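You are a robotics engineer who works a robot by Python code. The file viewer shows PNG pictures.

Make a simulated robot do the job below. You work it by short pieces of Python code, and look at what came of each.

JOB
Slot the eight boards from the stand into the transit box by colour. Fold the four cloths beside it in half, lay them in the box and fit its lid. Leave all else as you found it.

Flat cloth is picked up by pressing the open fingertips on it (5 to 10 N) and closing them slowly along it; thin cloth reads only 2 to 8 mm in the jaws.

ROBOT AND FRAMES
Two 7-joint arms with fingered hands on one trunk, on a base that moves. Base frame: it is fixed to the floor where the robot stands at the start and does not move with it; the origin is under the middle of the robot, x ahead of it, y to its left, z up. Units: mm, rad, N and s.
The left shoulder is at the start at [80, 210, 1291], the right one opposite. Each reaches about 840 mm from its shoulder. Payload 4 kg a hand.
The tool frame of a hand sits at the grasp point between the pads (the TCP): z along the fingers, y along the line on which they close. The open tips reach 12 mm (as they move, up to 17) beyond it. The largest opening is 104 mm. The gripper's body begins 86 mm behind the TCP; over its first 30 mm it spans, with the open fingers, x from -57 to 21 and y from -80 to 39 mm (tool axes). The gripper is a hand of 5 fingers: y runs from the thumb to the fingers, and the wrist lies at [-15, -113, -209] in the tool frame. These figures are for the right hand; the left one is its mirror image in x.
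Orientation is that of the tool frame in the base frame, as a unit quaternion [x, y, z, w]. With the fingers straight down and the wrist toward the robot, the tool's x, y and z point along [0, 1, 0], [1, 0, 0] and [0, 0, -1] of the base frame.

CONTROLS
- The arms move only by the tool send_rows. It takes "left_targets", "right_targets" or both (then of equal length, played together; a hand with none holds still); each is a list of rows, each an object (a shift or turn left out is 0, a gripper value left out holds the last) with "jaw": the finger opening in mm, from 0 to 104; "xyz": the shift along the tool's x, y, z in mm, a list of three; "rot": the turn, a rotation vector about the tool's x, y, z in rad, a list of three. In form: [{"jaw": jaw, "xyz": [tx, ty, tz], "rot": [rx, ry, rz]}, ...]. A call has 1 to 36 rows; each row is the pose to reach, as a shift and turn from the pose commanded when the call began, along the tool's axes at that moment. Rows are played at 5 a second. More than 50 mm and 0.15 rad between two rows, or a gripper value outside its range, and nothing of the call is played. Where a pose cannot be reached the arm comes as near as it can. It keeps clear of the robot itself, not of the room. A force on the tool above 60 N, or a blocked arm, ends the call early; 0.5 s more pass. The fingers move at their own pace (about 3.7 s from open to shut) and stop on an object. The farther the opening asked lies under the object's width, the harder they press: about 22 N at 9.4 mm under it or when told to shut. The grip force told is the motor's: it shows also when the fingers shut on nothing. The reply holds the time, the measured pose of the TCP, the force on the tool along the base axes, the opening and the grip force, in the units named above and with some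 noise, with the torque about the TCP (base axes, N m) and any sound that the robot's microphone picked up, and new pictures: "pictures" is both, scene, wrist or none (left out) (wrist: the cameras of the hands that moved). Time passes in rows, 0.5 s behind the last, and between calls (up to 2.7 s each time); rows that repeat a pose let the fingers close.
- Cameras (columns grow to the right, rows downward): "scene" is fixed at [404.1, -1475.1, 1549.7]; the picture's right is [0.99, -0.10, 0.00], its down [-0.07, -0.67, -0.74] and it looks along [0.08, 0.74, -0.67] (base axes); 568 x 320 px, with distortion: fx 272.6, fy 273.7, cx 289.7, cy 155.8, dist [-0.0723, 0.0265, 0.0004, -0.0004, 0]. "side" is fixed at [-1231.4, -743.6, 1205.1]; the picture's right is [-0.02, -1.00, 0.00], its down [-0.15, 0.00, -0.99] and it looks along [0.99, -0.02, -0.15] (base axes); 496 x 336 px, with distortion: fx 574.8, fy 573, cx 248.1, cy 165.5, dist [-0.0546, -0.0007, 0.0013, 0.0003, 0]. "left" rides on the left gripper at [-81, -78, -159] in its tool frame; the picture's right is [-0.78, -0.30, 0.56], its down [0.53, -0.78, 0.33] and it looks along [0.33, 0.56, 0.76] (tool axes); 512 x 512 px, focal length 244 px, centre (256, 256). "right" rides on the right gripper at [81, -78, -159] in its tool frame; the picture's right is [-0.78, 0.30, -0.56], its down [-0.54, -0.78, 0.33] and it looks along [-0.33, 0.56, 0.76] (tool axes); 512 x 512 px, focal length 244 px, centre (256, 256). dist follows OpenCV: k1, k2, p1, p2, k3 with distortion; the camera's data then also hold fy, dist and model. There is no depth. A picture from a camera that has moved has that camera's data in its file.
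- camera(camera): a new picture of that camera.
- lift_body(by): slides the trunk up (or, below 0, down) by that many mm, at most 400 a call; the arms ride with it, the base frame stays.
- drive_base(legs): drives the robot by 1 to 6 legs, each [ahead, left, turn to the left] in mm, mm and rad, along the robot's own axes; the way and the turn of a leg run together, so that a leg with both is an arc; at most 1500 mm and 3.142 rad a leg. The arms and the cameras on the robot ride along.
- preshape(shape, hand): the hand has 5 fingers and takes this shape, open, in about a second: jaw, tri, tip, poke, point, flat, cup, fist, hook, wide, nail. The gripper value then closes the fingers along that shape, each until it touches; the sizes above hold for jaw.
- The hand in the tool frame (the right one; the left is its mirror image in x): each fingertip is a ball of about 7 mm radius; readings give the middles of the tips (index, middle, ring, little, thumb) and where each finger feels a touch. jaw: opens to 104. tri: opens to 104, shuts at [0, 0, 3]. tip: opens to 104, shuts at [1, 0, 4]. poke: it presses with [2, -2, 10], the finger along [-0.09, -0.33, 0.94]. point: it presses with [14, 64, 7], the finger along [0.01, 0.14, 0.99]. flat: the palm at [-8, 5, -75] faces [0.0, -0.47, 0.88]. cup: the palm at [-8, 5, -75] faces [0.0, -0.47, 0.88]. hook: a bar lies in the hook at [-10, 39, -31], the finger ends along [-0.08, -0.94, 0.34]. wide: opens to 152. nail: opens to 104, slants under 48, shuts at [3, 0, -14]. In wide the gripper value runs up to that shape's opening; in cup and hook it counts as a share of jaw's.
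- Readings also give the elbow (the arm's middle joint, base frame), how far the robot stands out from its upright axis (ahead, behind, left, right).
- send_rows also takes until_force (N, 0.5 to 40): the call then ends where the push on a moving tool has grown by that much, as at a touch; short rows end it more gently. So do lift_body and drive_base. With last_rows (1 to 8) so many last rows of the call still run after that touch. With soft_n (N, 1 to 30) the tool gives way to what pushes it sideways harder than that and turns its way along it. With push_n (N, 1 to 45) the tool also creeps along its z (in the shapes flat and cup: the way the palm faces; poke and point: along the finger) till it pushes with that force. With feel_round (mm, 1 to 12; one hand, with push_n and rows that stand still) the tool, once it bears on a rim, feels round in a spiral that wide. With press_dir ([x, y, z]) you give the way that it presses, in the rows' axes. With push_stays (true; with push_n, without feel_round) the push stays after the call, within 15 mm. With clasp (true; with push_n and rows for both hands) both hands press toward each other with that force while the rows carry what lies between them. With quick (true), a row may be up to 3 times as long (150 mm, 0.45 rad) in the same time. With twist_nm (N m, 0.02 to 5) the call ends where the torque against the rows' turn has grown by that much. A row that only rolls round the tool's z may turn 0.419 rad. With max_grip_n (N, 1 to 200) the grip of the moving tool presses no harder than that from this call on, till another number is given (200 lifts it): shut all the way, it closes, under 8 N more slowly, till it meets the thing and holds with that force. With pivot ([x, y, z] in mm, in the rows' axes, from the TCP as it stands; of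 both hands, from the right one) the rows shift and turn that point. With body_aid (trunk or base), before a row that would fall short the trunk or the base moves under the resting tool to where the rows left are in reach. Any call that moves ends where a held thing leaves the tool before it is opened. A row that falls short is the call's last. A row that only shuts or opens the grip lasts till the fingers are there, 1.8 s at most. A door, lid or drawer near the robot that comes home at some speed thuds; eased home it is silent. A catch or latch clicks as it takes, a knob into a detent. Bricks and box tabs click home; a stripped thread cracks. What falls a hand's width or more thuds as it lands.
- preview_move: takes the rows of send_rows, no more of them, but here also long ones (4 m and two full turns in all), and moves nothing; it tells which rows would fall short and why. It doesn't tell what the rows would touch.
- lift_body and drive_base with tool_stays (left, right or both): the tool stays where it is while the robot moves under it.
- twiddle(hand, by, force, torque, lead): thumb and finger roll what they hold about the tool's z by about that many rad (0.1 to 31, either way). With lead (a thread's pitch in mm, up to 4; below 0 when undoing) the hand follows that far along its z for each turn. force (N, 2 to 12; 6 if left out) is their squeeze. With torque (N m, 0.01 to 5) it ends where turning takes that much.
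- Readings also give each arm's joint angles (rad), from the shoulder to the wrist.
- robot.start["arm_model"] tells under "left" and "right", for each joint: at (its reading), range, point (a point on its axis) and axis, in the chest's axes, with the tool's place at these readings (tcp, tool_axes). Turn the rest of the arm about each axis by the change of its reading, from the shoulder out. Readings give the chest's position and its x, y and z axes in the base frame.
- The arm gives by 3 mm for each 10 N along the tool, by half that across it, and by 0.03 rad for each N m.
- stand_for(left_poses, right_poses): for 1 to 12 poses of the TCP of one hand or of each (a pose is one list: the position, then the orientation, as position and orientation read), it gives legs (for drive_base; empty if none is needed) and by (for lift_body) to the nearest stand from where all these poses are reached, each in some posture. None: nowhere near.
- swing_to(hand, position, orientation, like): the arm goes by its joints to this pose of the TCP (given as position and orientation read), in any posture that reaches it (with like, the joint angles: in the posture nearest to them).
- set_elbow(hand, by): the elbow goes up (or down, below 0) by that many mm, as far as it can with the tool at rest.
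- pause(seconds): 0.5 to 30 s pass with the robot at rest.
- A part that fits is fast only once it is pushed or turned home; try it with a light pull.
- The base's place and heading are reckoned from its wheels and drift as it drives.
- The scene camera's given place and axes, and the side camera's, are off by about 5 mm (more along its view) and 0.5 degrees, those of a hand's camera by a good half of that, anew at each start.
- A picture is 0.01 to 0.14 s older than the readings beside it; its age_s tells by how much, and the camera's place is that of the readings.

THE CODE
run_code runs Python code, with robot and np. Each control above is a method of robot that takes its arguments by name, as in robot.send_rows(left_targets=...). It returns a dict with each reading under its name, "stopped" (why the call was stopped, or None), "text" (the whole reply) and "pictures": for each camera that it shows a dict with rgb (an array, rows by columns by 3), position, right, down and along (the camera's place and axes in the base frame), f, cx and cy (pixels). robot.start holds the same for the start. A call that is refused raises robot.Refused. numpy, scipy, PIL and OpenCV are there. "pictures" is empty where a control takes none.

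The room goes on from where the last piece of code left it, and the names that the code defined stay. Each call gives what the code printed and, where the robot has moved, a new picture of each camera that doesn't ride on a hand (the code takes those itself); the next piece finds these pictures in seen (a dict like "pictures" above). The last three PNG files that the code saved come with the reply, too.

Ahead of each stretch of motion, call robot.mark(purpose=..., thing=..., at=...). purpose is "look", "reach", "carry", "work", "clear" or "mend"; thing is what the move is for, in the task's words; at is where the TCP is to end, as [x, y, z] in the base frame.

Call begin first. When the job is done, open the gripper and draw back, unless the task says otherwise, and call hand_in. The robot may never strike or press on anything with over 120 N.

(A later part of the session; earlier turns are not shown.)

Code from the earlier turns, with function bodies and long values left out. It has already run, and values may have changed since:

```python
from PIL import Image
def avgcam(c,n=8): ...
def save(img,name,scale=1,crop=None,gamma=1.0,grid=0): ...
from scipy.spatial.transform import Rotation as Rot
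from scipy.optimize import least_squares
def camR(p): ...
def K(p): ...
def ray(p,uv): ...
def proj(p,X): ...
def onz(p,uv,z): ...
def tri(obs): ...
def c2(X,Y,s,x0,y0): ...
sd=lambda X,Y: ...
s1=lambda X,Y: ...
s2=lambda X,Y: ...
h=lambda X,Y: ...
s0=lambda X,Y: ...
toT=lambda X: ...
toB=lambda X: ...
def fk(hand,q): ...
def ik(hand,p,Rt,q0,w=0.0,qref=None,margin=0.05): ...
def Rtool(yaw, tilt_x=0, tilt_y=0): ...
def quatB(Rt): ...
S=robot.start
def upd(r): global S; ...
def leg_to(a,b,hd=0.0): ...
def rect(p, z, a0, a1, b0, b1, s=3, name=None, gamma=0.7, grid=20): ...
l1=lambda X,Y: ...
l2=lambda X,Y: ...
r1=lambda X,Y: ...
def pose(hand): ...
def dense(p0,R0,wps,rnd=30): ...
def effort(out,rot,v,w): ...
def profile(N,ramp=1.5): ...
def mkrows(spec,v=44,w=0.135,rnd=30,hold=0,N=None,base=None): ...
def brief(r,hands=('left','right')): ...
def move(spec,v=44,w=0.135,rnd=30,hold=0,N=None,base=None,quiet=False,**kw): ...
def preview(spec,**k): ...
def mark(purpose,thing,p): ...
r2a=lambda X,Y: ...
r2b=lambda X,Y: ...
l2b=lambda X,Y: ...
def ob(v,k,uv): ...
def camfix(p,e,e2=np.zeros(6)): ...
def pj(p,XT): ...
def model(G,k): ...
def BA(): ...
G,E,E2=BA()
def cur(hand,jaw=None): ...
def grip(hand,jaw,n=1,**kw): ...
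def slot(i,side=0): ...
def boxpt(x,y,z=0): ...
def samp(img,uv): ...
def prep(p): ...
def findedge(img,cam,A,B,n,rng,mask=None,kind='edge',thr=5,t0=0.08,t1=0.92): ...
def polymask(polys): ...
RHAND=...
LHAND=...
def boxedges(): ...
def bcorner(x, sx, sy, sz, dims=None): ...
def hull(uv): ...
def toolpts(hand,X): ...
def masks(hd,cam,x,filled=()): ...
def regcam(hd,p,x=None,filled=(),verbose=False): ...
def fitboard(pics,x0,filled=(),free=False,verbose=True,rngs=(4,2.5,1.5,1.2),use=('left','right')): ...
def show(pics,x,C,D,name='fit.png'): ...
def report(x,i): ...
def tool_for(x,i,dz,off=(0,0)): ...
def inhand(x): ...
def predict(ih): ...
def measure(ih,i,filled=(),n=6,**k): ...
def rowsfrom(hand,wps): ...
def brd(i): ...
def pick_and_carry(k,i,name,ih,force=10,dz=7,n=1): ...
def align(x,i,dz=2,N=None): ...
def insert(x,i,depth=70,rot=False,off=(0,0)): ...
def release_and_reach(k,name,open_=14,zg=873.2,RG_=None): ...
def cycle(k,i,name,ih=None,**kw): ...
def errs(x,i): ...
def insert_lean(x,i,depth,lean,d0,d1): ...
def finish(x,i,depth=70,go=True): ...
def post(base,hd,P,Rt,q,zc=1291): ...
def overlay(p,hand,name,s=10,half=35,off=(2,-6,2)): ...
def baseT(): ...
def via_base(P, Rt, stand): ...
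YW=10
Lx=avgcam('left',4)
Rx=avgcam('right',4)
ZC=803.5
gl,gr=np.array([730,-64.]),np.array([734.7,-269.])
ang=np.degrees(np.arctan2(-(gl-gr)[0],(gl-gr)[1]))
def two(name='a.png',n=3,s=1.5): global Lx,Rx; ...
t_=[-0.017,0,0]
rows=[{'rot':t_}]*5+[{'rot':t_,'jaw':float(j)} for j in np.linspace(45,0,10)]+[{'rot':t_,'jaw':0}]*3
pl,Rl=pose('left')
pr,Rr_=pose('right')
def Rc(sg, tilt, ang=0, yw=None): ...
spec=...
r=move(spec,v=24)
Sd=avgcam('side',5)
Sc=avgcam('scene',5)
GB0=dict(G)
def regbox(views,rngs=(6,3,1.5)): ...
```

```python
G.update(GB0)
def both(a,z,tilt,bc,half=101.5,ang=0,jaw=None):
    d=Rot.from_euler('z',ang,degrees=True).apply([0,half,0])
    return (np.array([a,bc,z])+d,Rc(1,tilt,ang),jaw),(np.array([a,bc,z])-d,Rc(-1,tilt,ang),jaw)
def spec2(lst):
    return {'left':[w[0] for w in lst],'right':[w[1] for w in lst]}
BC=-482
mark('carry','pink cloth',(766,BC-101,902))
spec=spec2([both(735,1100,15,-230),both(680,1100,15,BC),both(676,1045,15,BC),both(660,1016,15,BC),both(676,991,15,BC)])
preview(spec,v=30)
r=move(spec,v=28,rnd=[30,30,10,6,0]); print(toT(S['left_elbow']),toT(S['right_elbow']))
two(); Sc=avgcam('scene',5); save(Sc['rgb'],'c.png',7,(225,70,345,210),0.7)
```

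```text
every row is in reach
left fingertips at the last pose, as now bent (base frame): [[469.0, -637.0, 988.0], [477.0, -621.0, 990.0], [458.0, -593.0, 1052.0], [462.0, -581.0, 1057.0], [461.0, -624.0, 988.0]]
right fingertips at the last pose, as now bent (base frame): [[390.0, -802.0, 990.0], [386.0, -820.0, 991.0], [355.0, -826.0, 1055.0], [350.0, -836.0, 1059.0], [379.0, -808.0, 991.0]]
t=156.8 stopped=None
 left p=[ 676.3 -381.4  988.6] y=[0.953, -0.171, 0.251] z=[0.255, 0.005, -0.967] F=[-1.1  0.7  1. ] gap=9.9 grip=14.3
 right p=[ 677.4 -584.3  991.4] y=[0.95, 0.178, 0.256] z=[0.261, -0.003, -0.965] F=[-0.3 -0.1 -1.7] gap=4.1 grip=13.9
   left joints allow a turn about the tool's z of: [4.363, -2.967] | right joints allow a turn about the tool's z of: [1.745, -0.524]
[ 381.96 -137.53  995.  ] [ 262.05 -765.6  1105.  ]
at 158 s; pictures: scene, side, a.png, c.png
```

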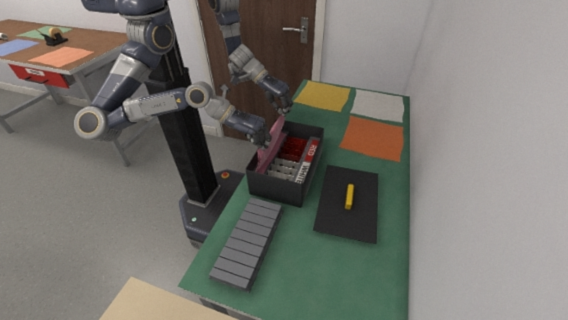

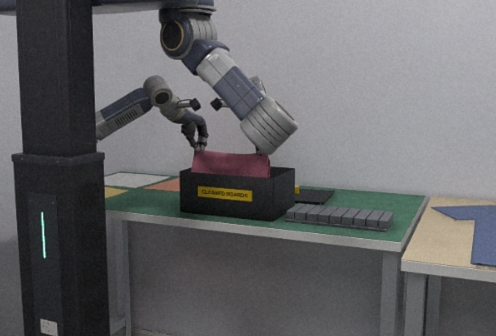

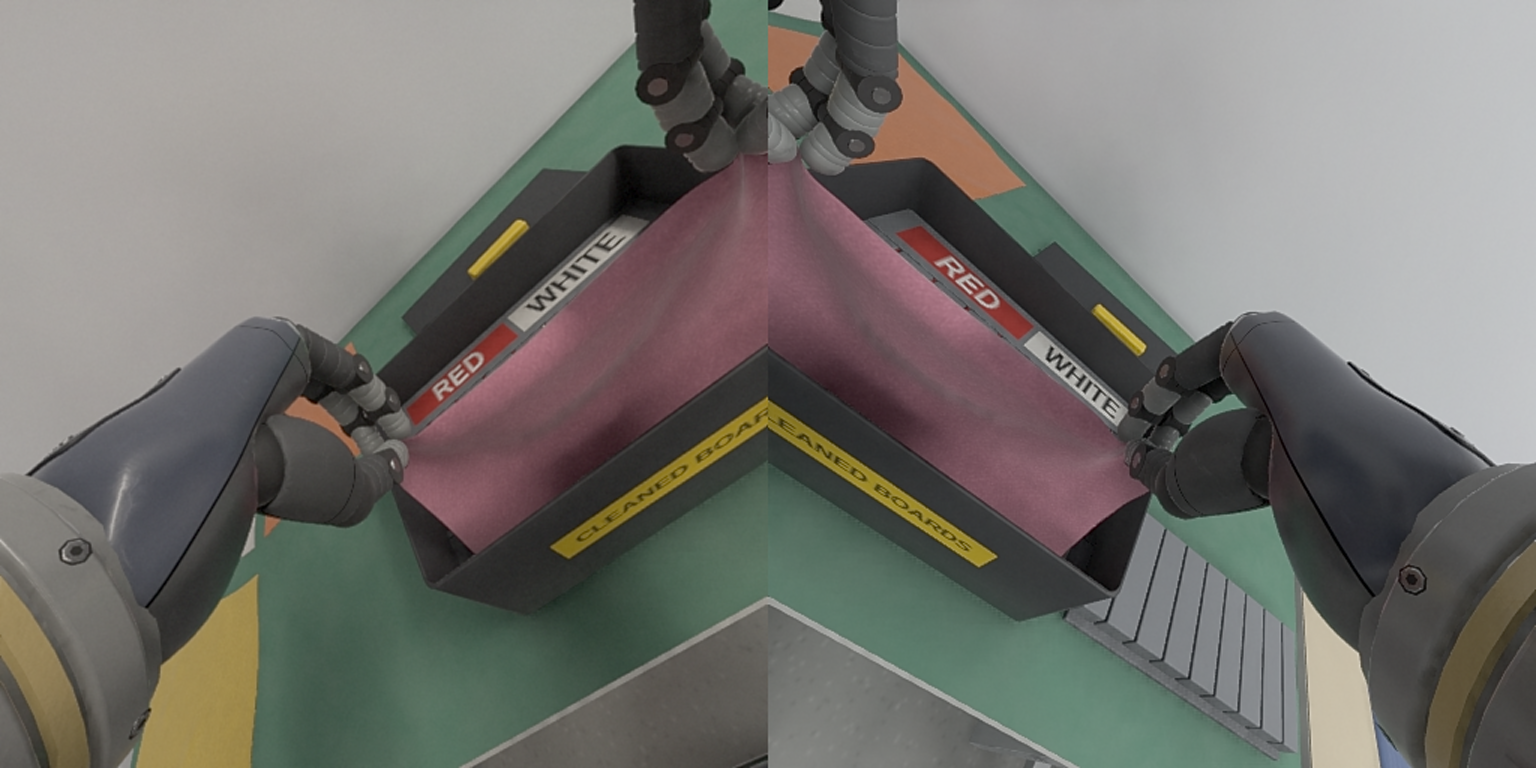

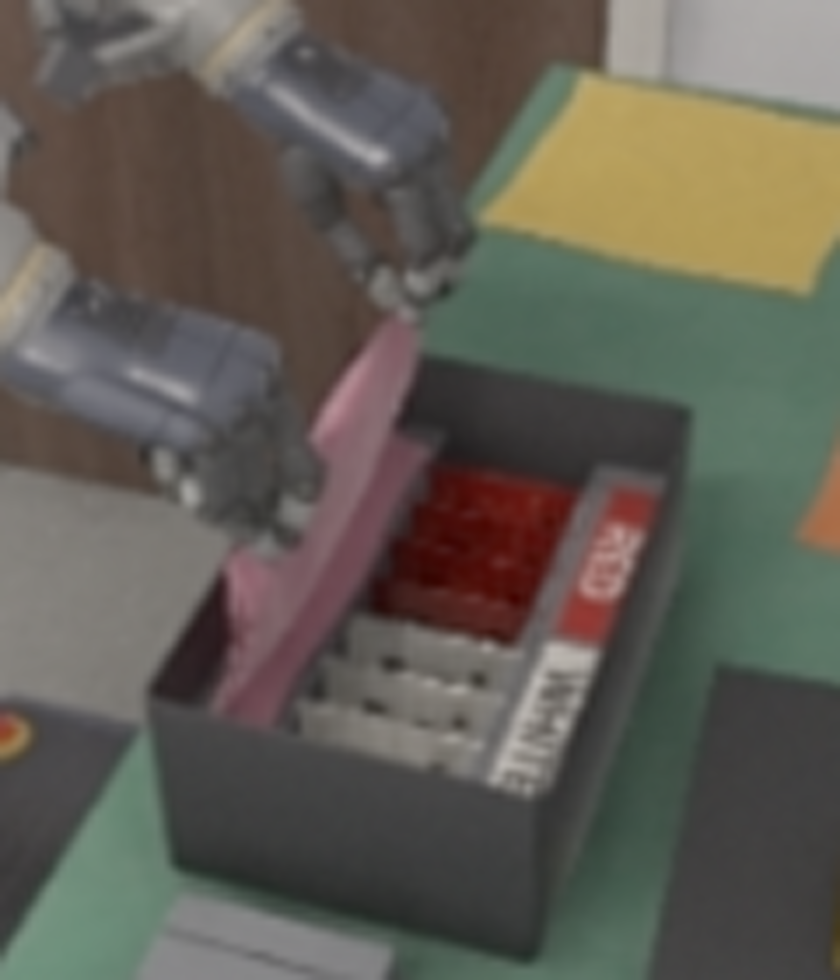

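```python
mark('mend','pink cloth',(688,BC-101,981))
spec=spec2([both(660,1020,15,BC),both(646,1036,15,BC),both(648,1024,15,BC),both(688,981,15,BC)])
r=move(spec,v=12,rnd=[5,3,3,0])
two(); Sc=avgcam('scene',8); save(Sc['rgb'],'c.png',9,(235,90,335,200),0.7)
```

```text
t=161.8 stopped=None
 left p=[ 688.2 -379.4  981.4] y=[0.95, -0.17, 0.261] z=[0.265, 0.002, -0.964] F=[-0.5 -0.8  2. ] gap=9.9 grip=14.3
 right p=[ 687.8 -583.   981.1] y=[0.952, 0.174, 0.253] z=[0.257, 0.005, -0.967] F=[-1.6 -0.4 -0.5] gap=4.1 grip=14.4
   left joints allow a turn about the tool's z of: [4.363, -2.967] | right joints allow a turn about the tool's z of: [1.047, -0.524]
at 162 s; pictures: scene, side, a.png, c.png
```

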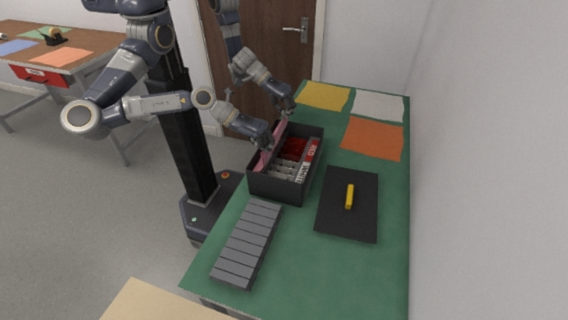

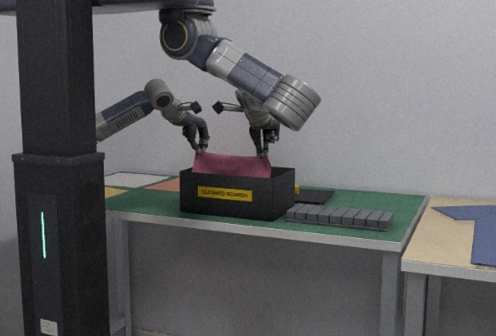

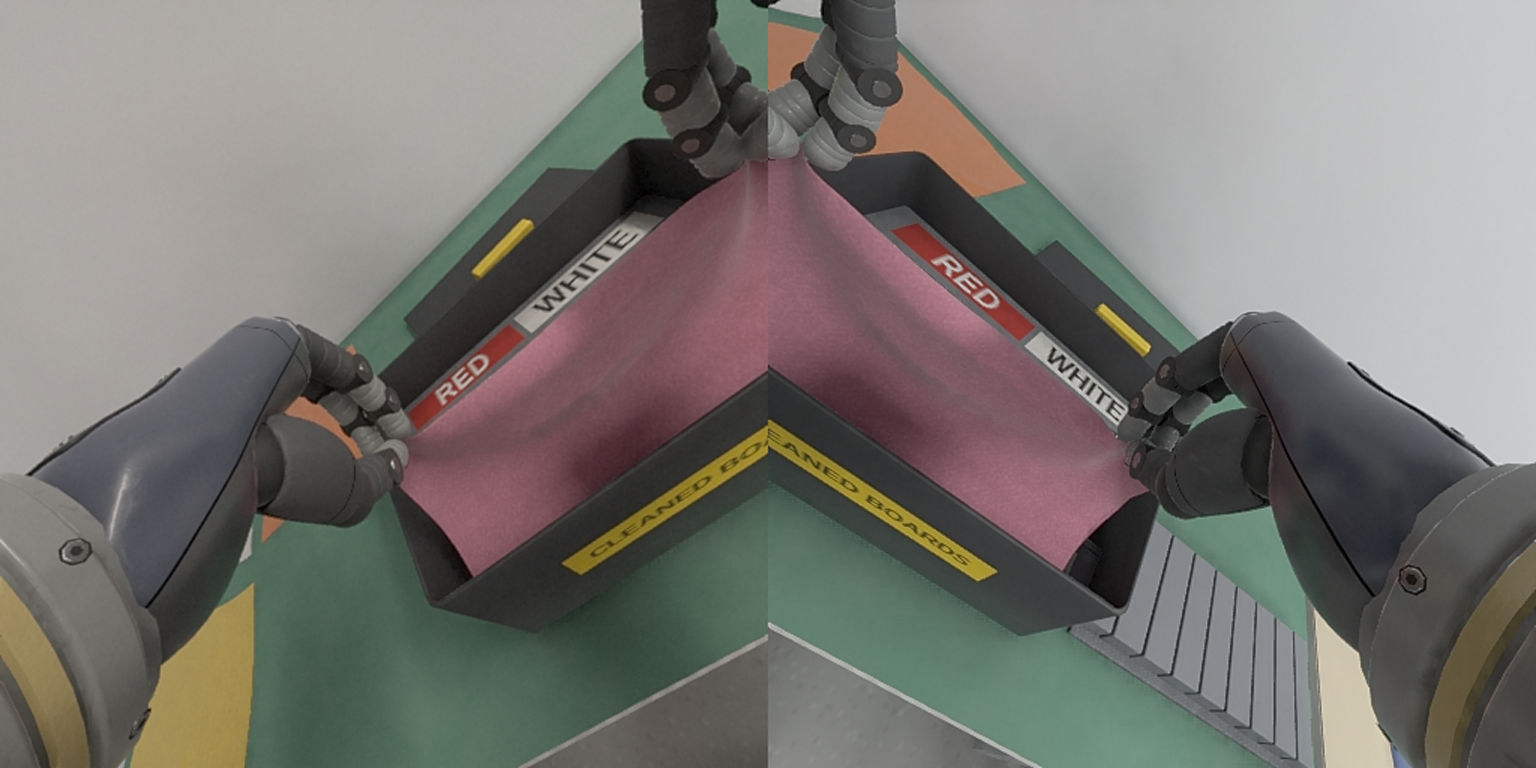

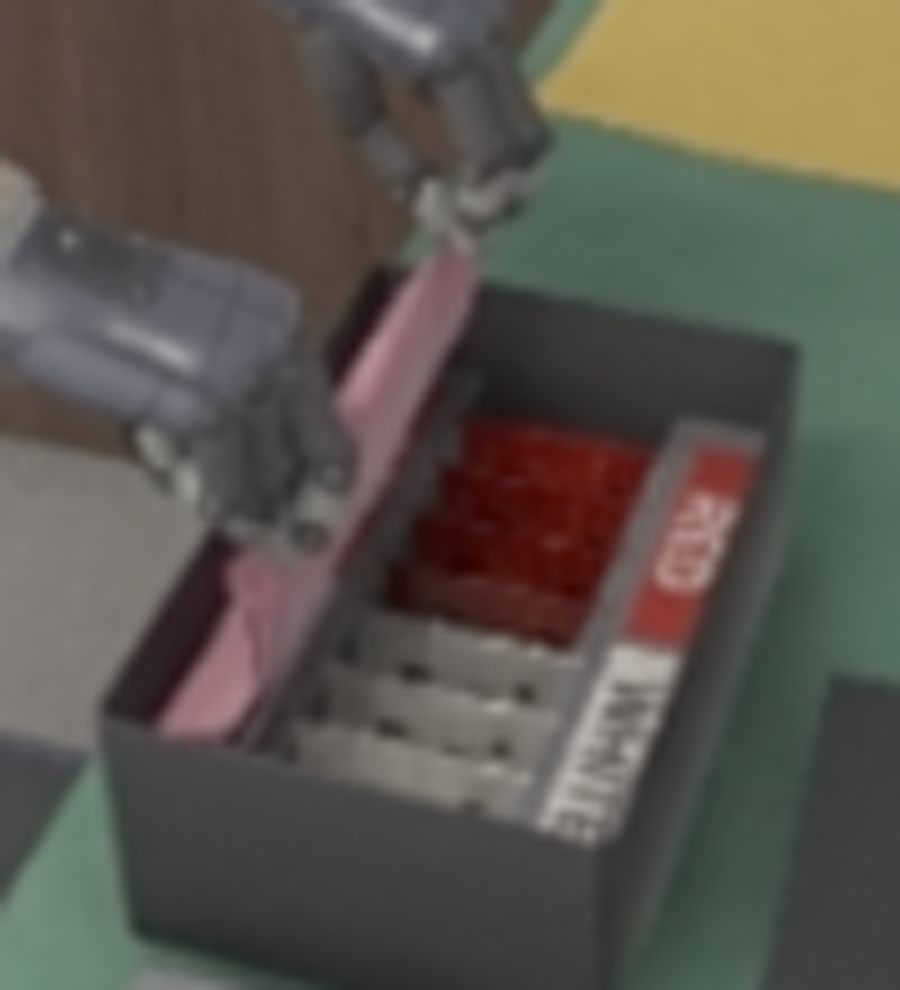

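```python
mark('carry','pink cloth',(750,BC-101,906))
spec=spec2([both(720,943,11,BC),both(750,908,8,BC)])
r=move(spec,v=14)
two(); Sc=avgcam('scene',8); save(Sc['rgb'],'c.png',9,(235,90,335,200),0.7)
Image.fromarray(np.hstack([rect(camfix(Lx,E['left']),877,620,840,-640,-330,2.4,None,0.7,20),rect(camfix(Rx,E['right']),877,620,840,-640,-330,2.4,None,0.7,20)])).save('b.png')
```

```text
t=164.1 stopped=None
 left p=[ 749.9 -380.7  907.6] y=[0.975, -0.177, 0.135] z=[0.138, 0.001, -0.99] F=[-0.3 -1.1 -0.2] gap=9.9 grip=14.1
 right p=[ 750.5 -584.4  908. ] y=[0.976, 0.171, 0.137] z=[0.14, -0.005, -0.99] F=[ 0.1  0.2 -1.2] gap=4.1 grip=14.0
   left joints allow a turn about the tool's z of: [3.491, -2.443] | right joints allow a turn about the tool's z of: [1.92, -0.349]
at 164 s; pictures: scene, side, a.png, c.png, b.png
```

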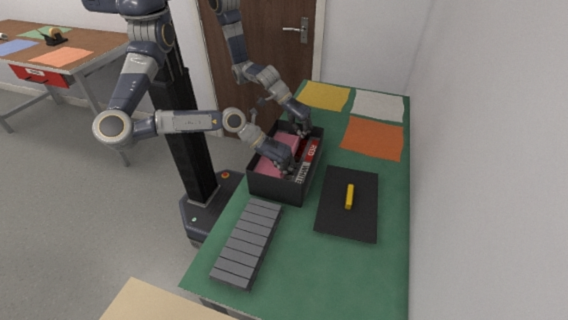

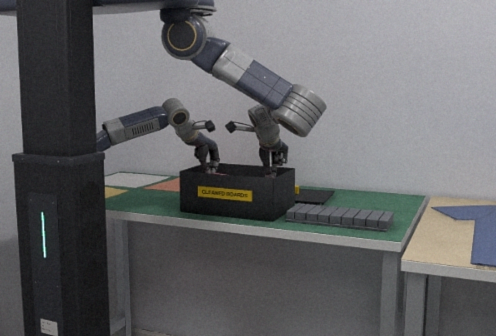

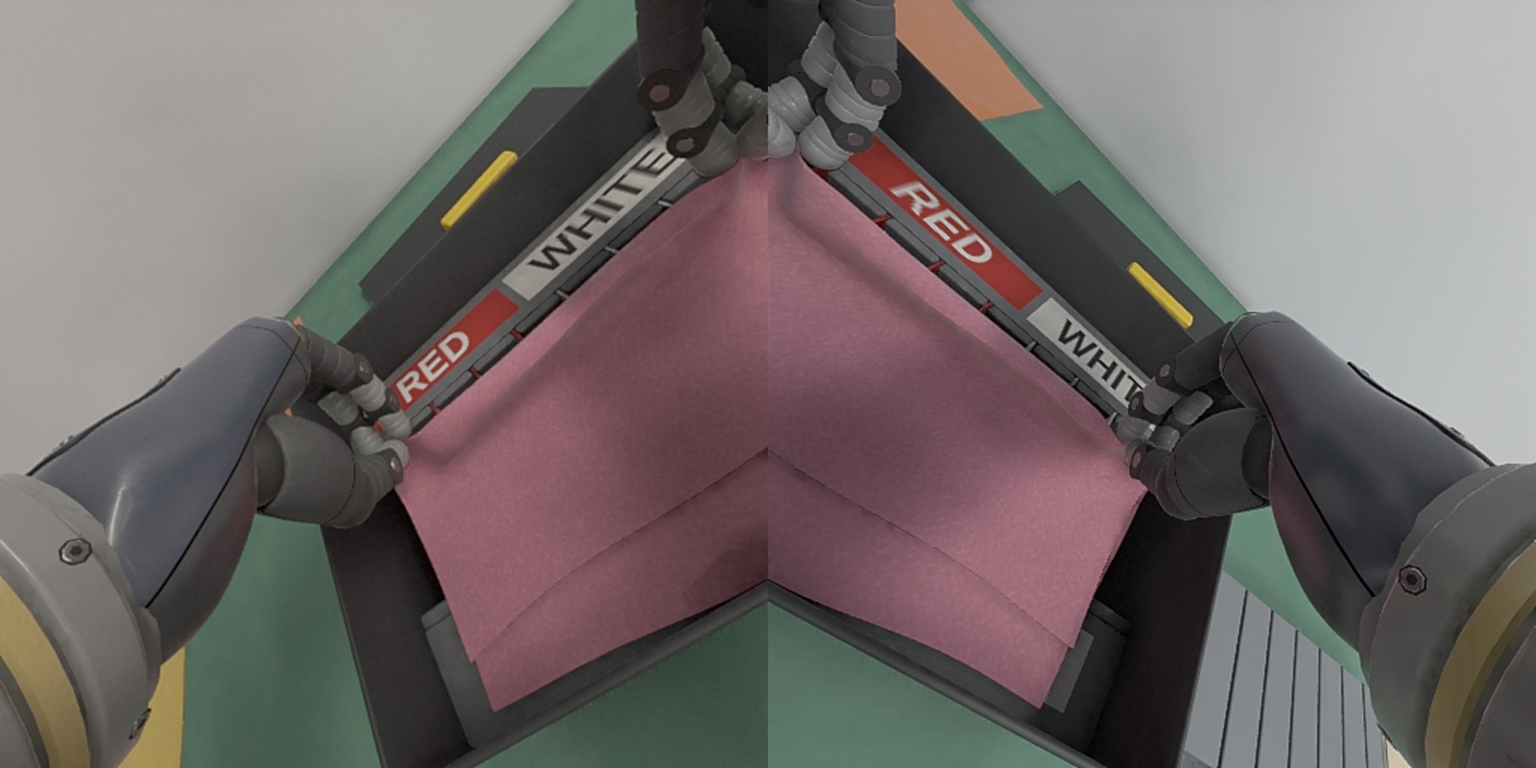

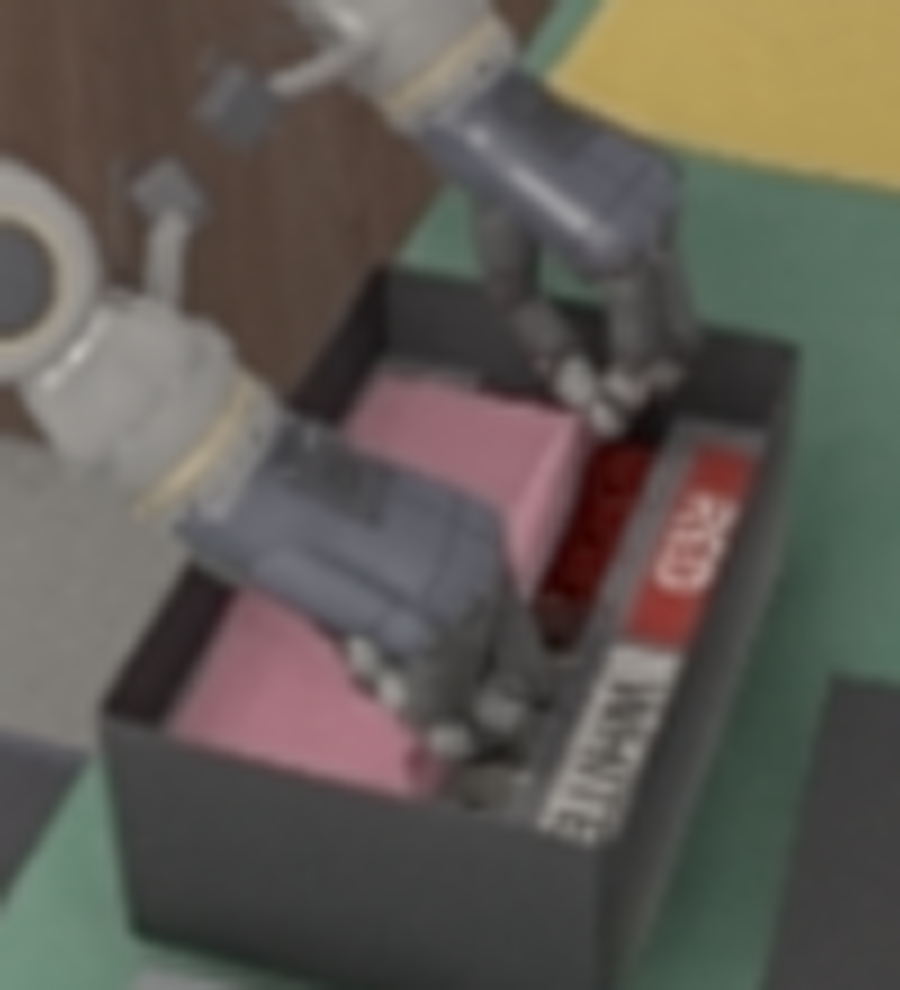

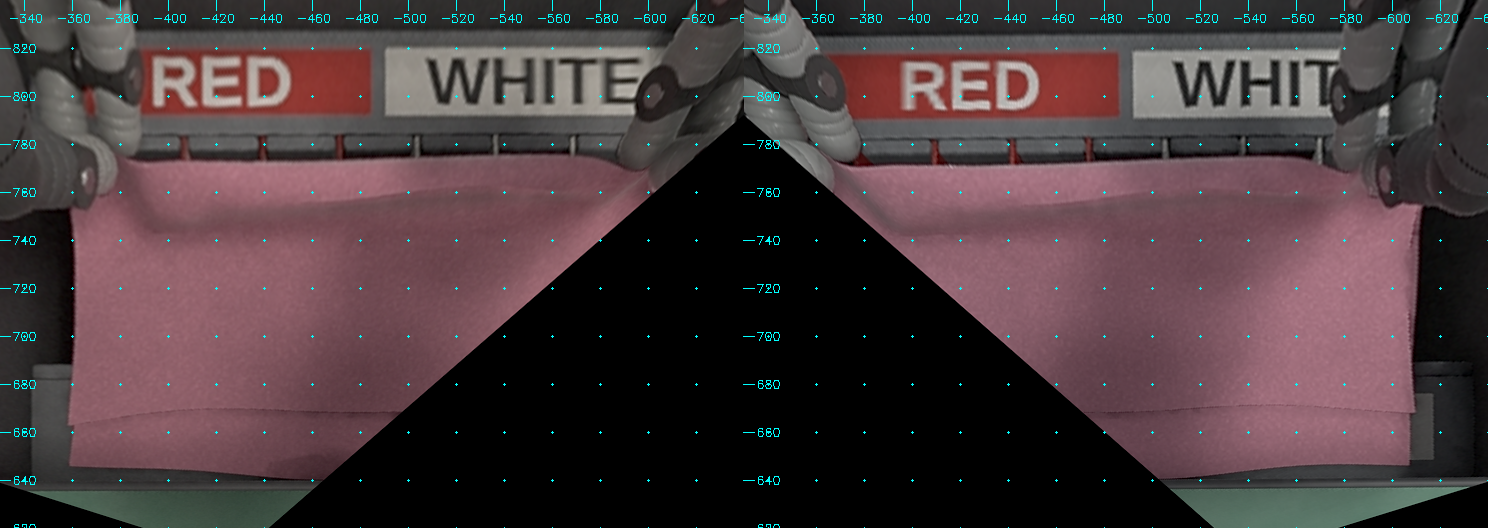

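```python
mark('mend','pink cloth',(738,BC-101,906))
spec=spec2([both(715,955,10,BC),both(676,992,12,BC),both(654,1002,12,BC),both(654,994,12,BC),both(664,982,12,BC),both(700,946,10,BC),both(736,906,8,BC)])
r=move(spec,v=14,rnd=[10,10,3,3,3,5,0])
def look_box(zz=877):
    two(); Sc=avgcam('scene',8); save(Sc['rgb'],'c.png',9,(235,90,335,200),0.7)
    Image.fromarray(np.hstack([rect(camfix(Lx,E['left']),zz,620,840,-640,-330,2.4,None,0.7,20),rect(camfix(Rx,E['right']),zz,620,840,-640,-330,2.4,None,0.7,20)])).save('b.png')
look_box()
```

```text
t=168.6 stopped=None
 left p=[ 735.7 -380.3  905.9] y=[0.974, -0.177, 0.138] z=[0.14, 0.001, -0.99] F=[-1.3  1.2  1. ] gap=9.9 grip=13.9
 right p=[ 736.  -582.6  906. ] y=[0.974, 0.176, 0.142] z=[0.144, 0.003, -0.99] F=[-1.1 -0.6 -0.5] gap=4.1 grip=13.7
   left joints allow a turn about the tool's z of: [3.665, -2.618] | right joints allow a turn about the tool's z of: [1.745, -0.698]
at 169 s; pictures: scene, side, a.png, c.png, b.png
```

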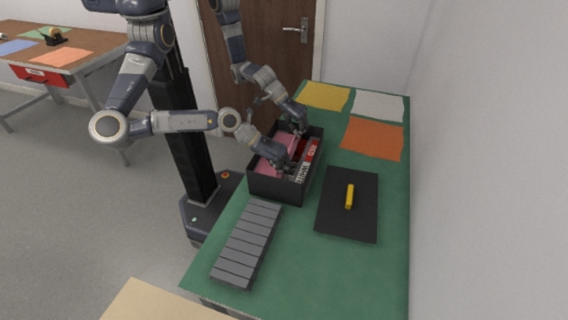

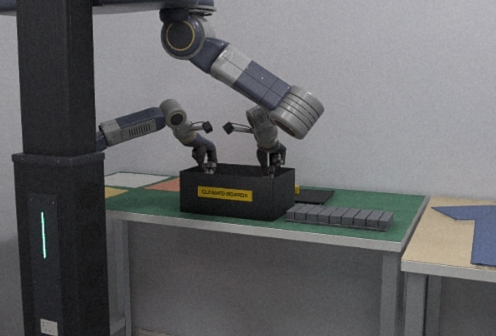

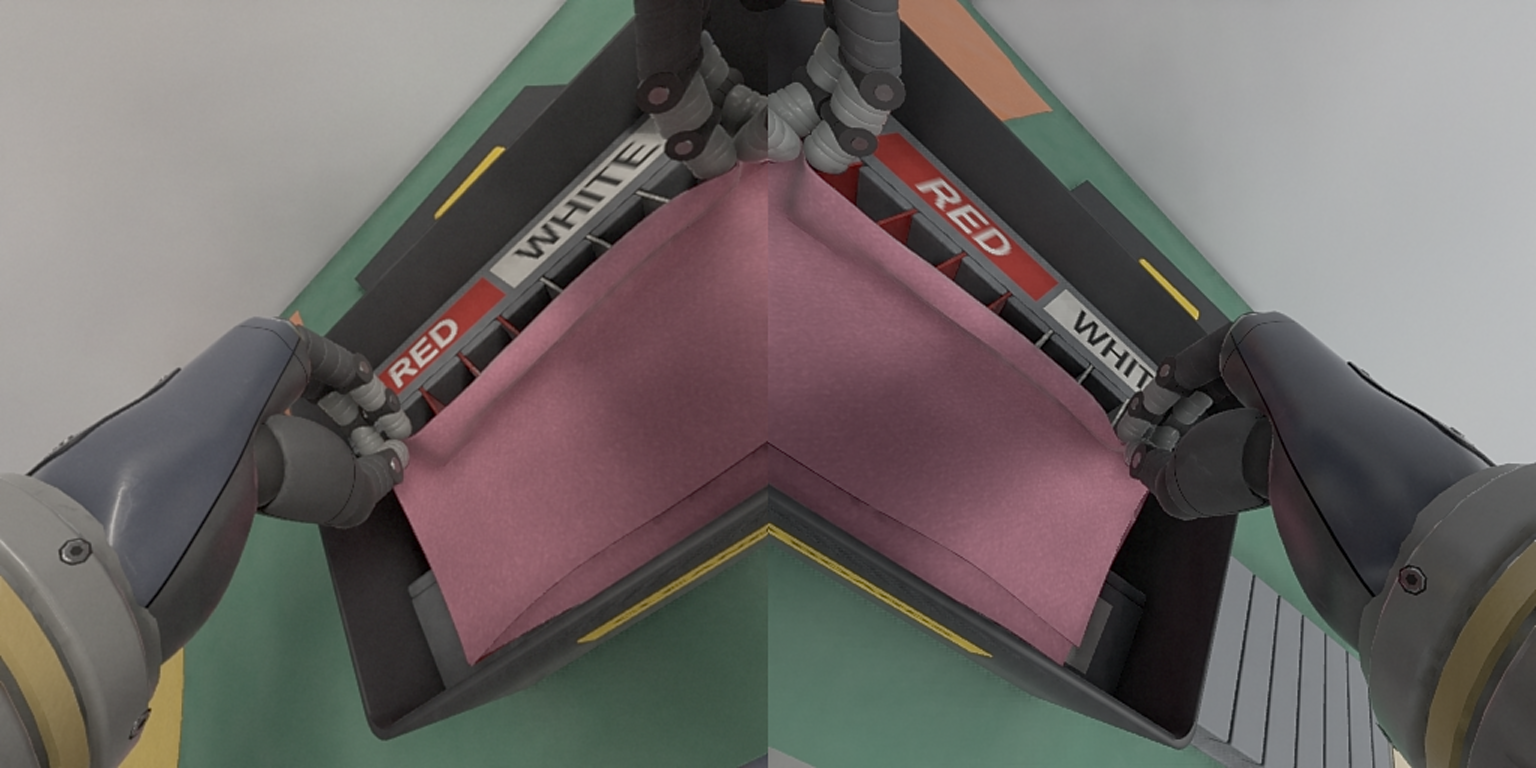

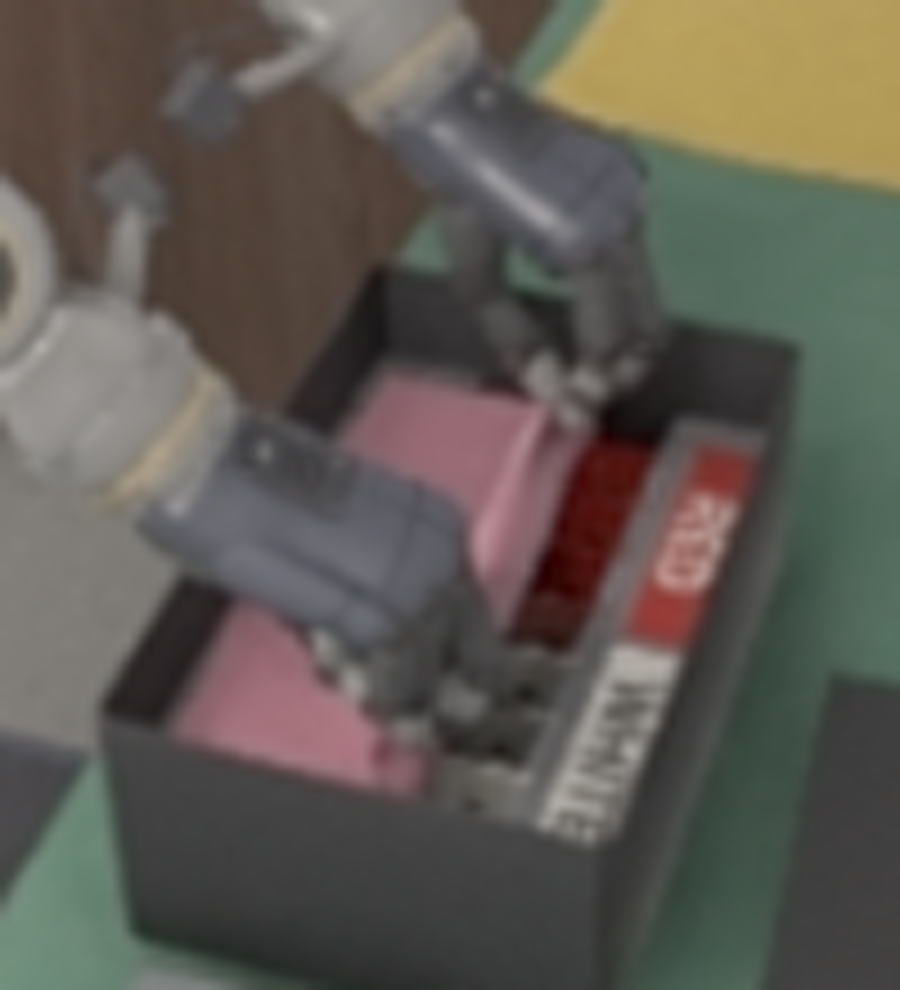

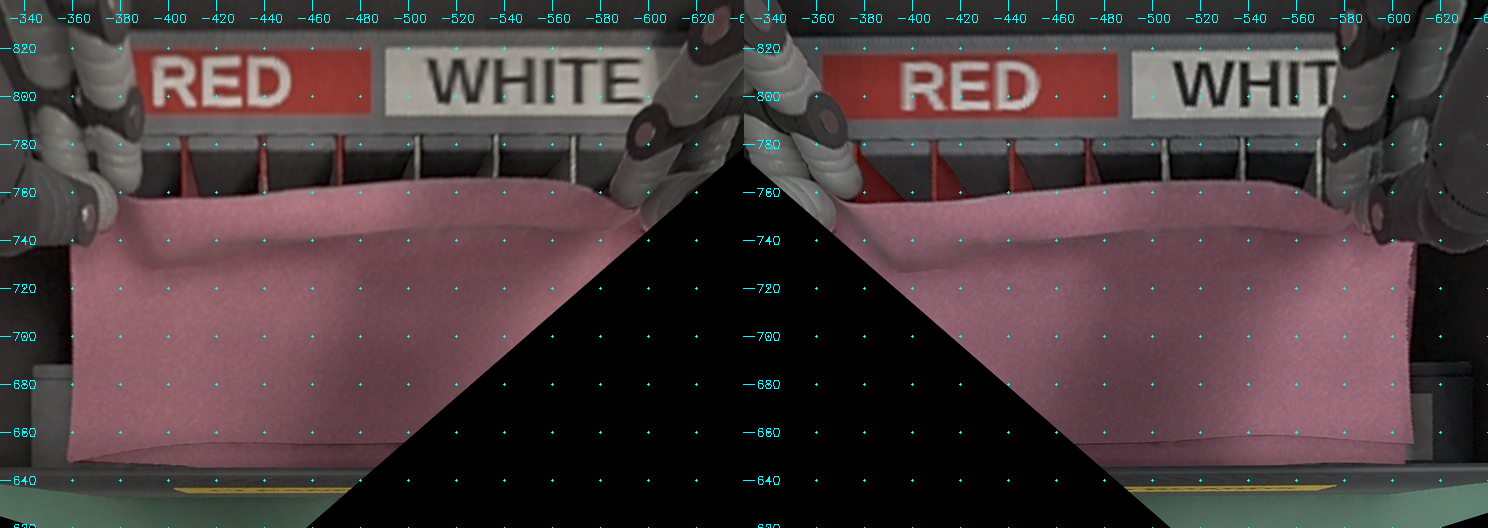

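```python
def pre_pose(c,ang,stand,z=975,half=103,tilt=0,jaw=50):
    l,r_=both(c[0],z,tilt,c[1],half,ang)
    pl,Rl=via_base(l[0],l[1],stand); pr,Rr_=via_base(r_[0],r_[1],stand)
    return (pl,Rl,jaw),(pr,Rr_,jaw)
def let_go(a,z,bc,nxt,half=101.5,tilt=8,ang=0):
    mark('clear','folded cloth',(a,bc-half,985))
    w=both(a,z,tilt,bc,half,ang)
    rl=rowsfrom('left',[w[0]]*1+[(w[0][0],w[0][1],30)]*4); rr=rowsfrom('right',[w[1]]*1+[(w[1][0],w[1][1],30)]*4)
    r=upd(robot.send_rows(left_targets=rl,right_targets=rr)); brief(r)
    return r
r=let_go(744,902,BC,None)
look_box()
```

```text
t=170.5 stopped=None
 left p=[ 744.3 -380.3  902.3] y=[0.974, -0.177, 0.138] z=[0.14, 0.001, -0.99] F=[-2.1 -1.2  1.3] gap=29.4 grip=0.0
 right p=[ 744. -584.  902.] y=[0.976, 0.175, 0.13] z=[0.132, 0.002, -0.991] F=[-1.1  0.4 -1.1] gap=29.8 grip=0.0
   left joints allow a turn about the tool's z of: [3.491, -2.443] | right joints allow a turn about the tool's z of: [1.92, -0.349]
at 171 s; pictures: scene, side, a.png, c.png, b.png
```

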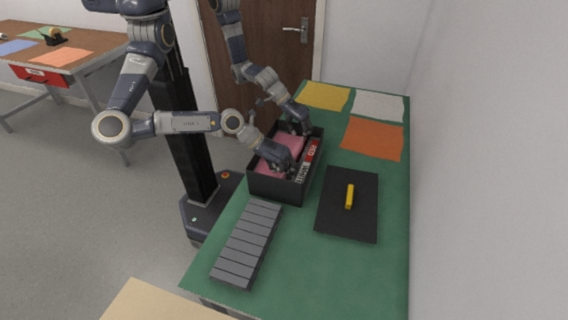

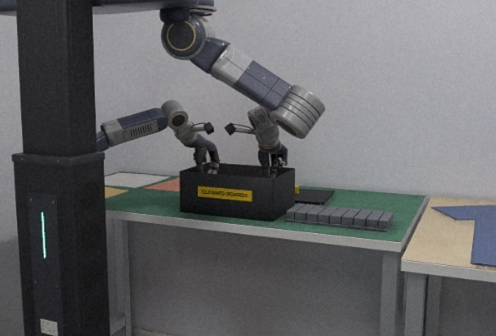

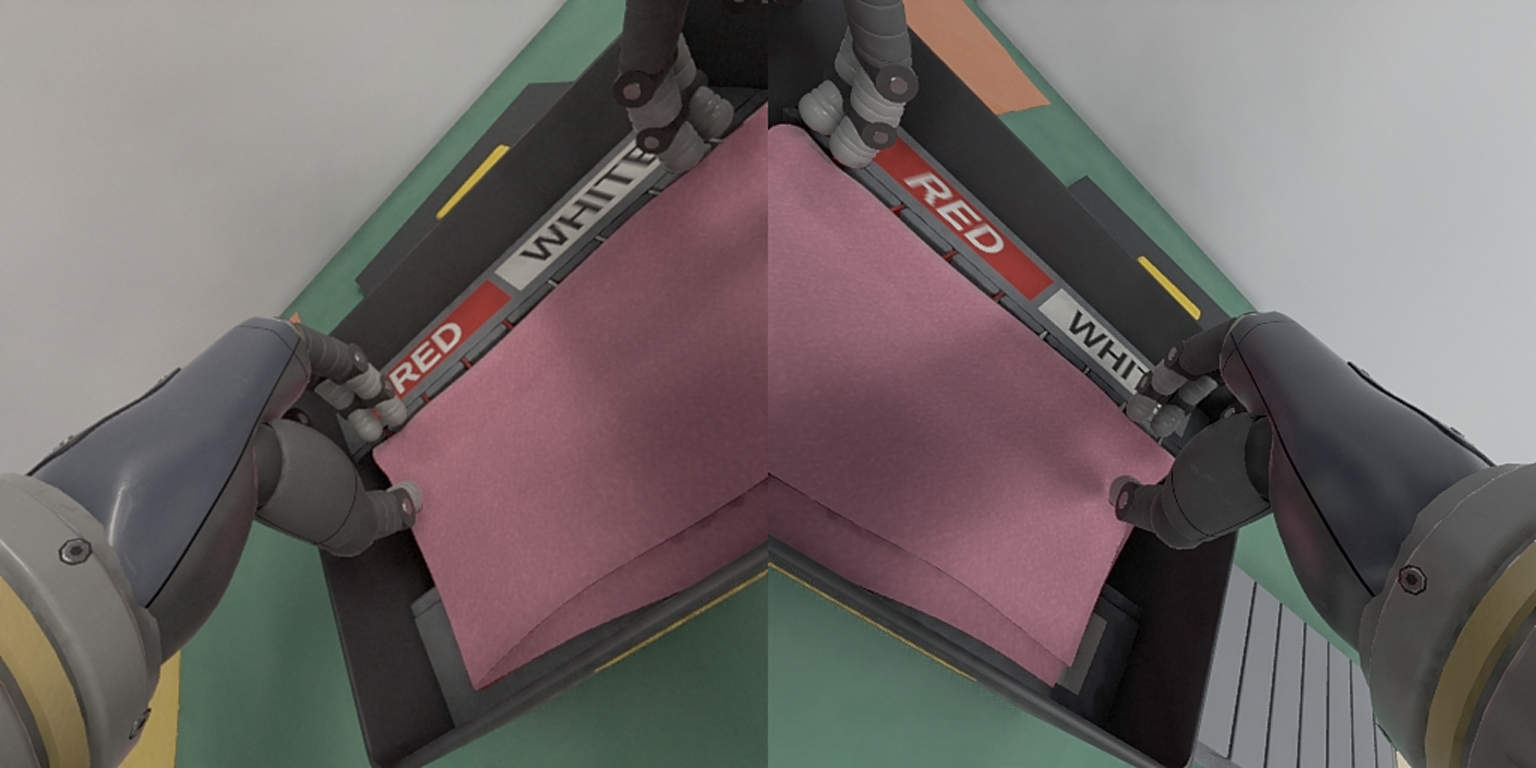

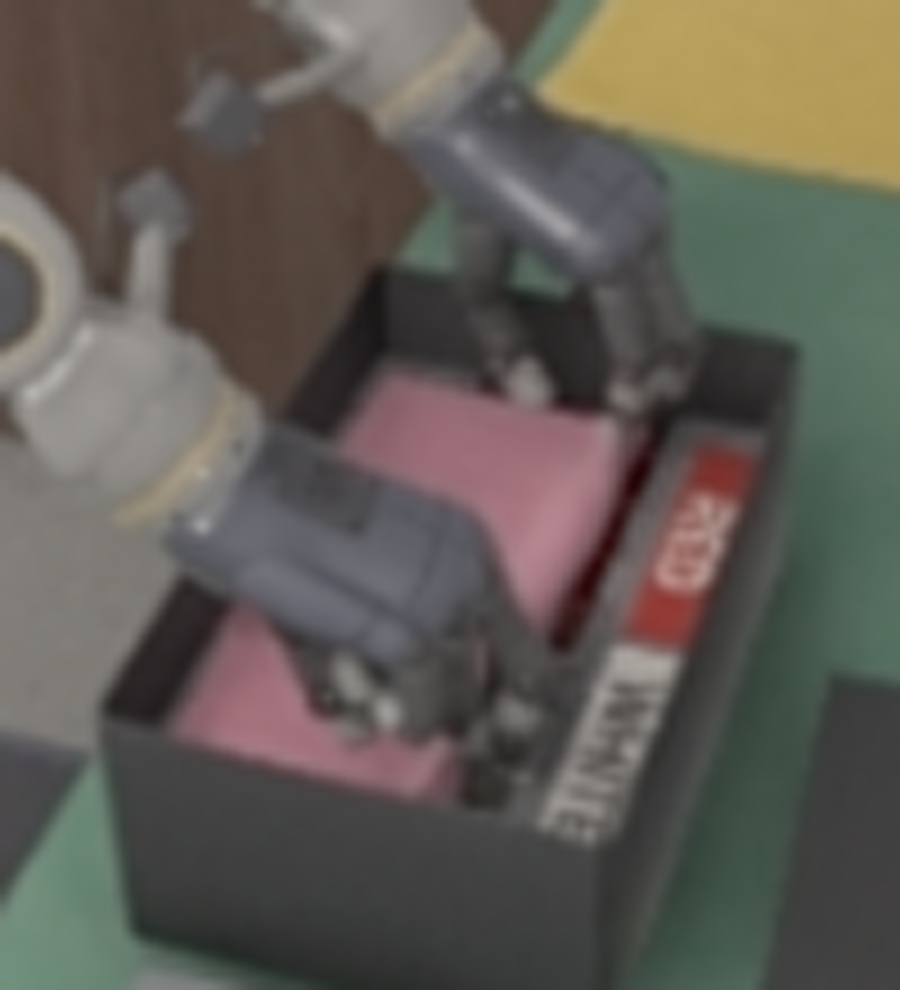

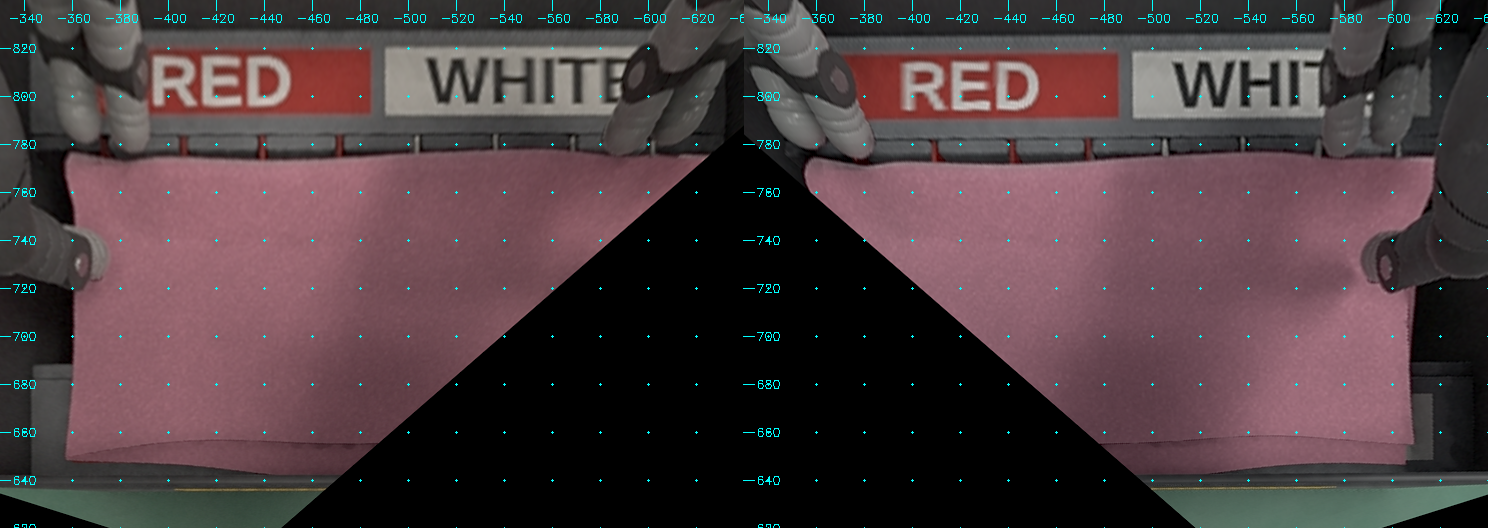

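```python
r=move(spec2([both(744,975,4,BC,102.5,0,44)]),v=24)
look_box()
```

```text
t=171.9 stopped=None
 left p=[ 744.  -379.2  974.7] y=[0.983, -0.17, 0.069] z=[0.07, -0.001, -0.998] F=[ 0.  -0.1 -0.5] gap=42.7 grip=0.1
 right p=[ 743.7 -584.   974.6] y=[0.982, 0.173, 0.071] z=[0.072, 0.003, -0.997] F=[-0.9 -0.7 -1.9] gap=43.0 grip=0.0
   left joints allow a turn about the tool's z of: [3.665, -2.618] | right joints allow a turn about the tool's z of: [1.396, -3.316]
at 172 s; pictures: scene, side, a.png, c.png, b.png
```

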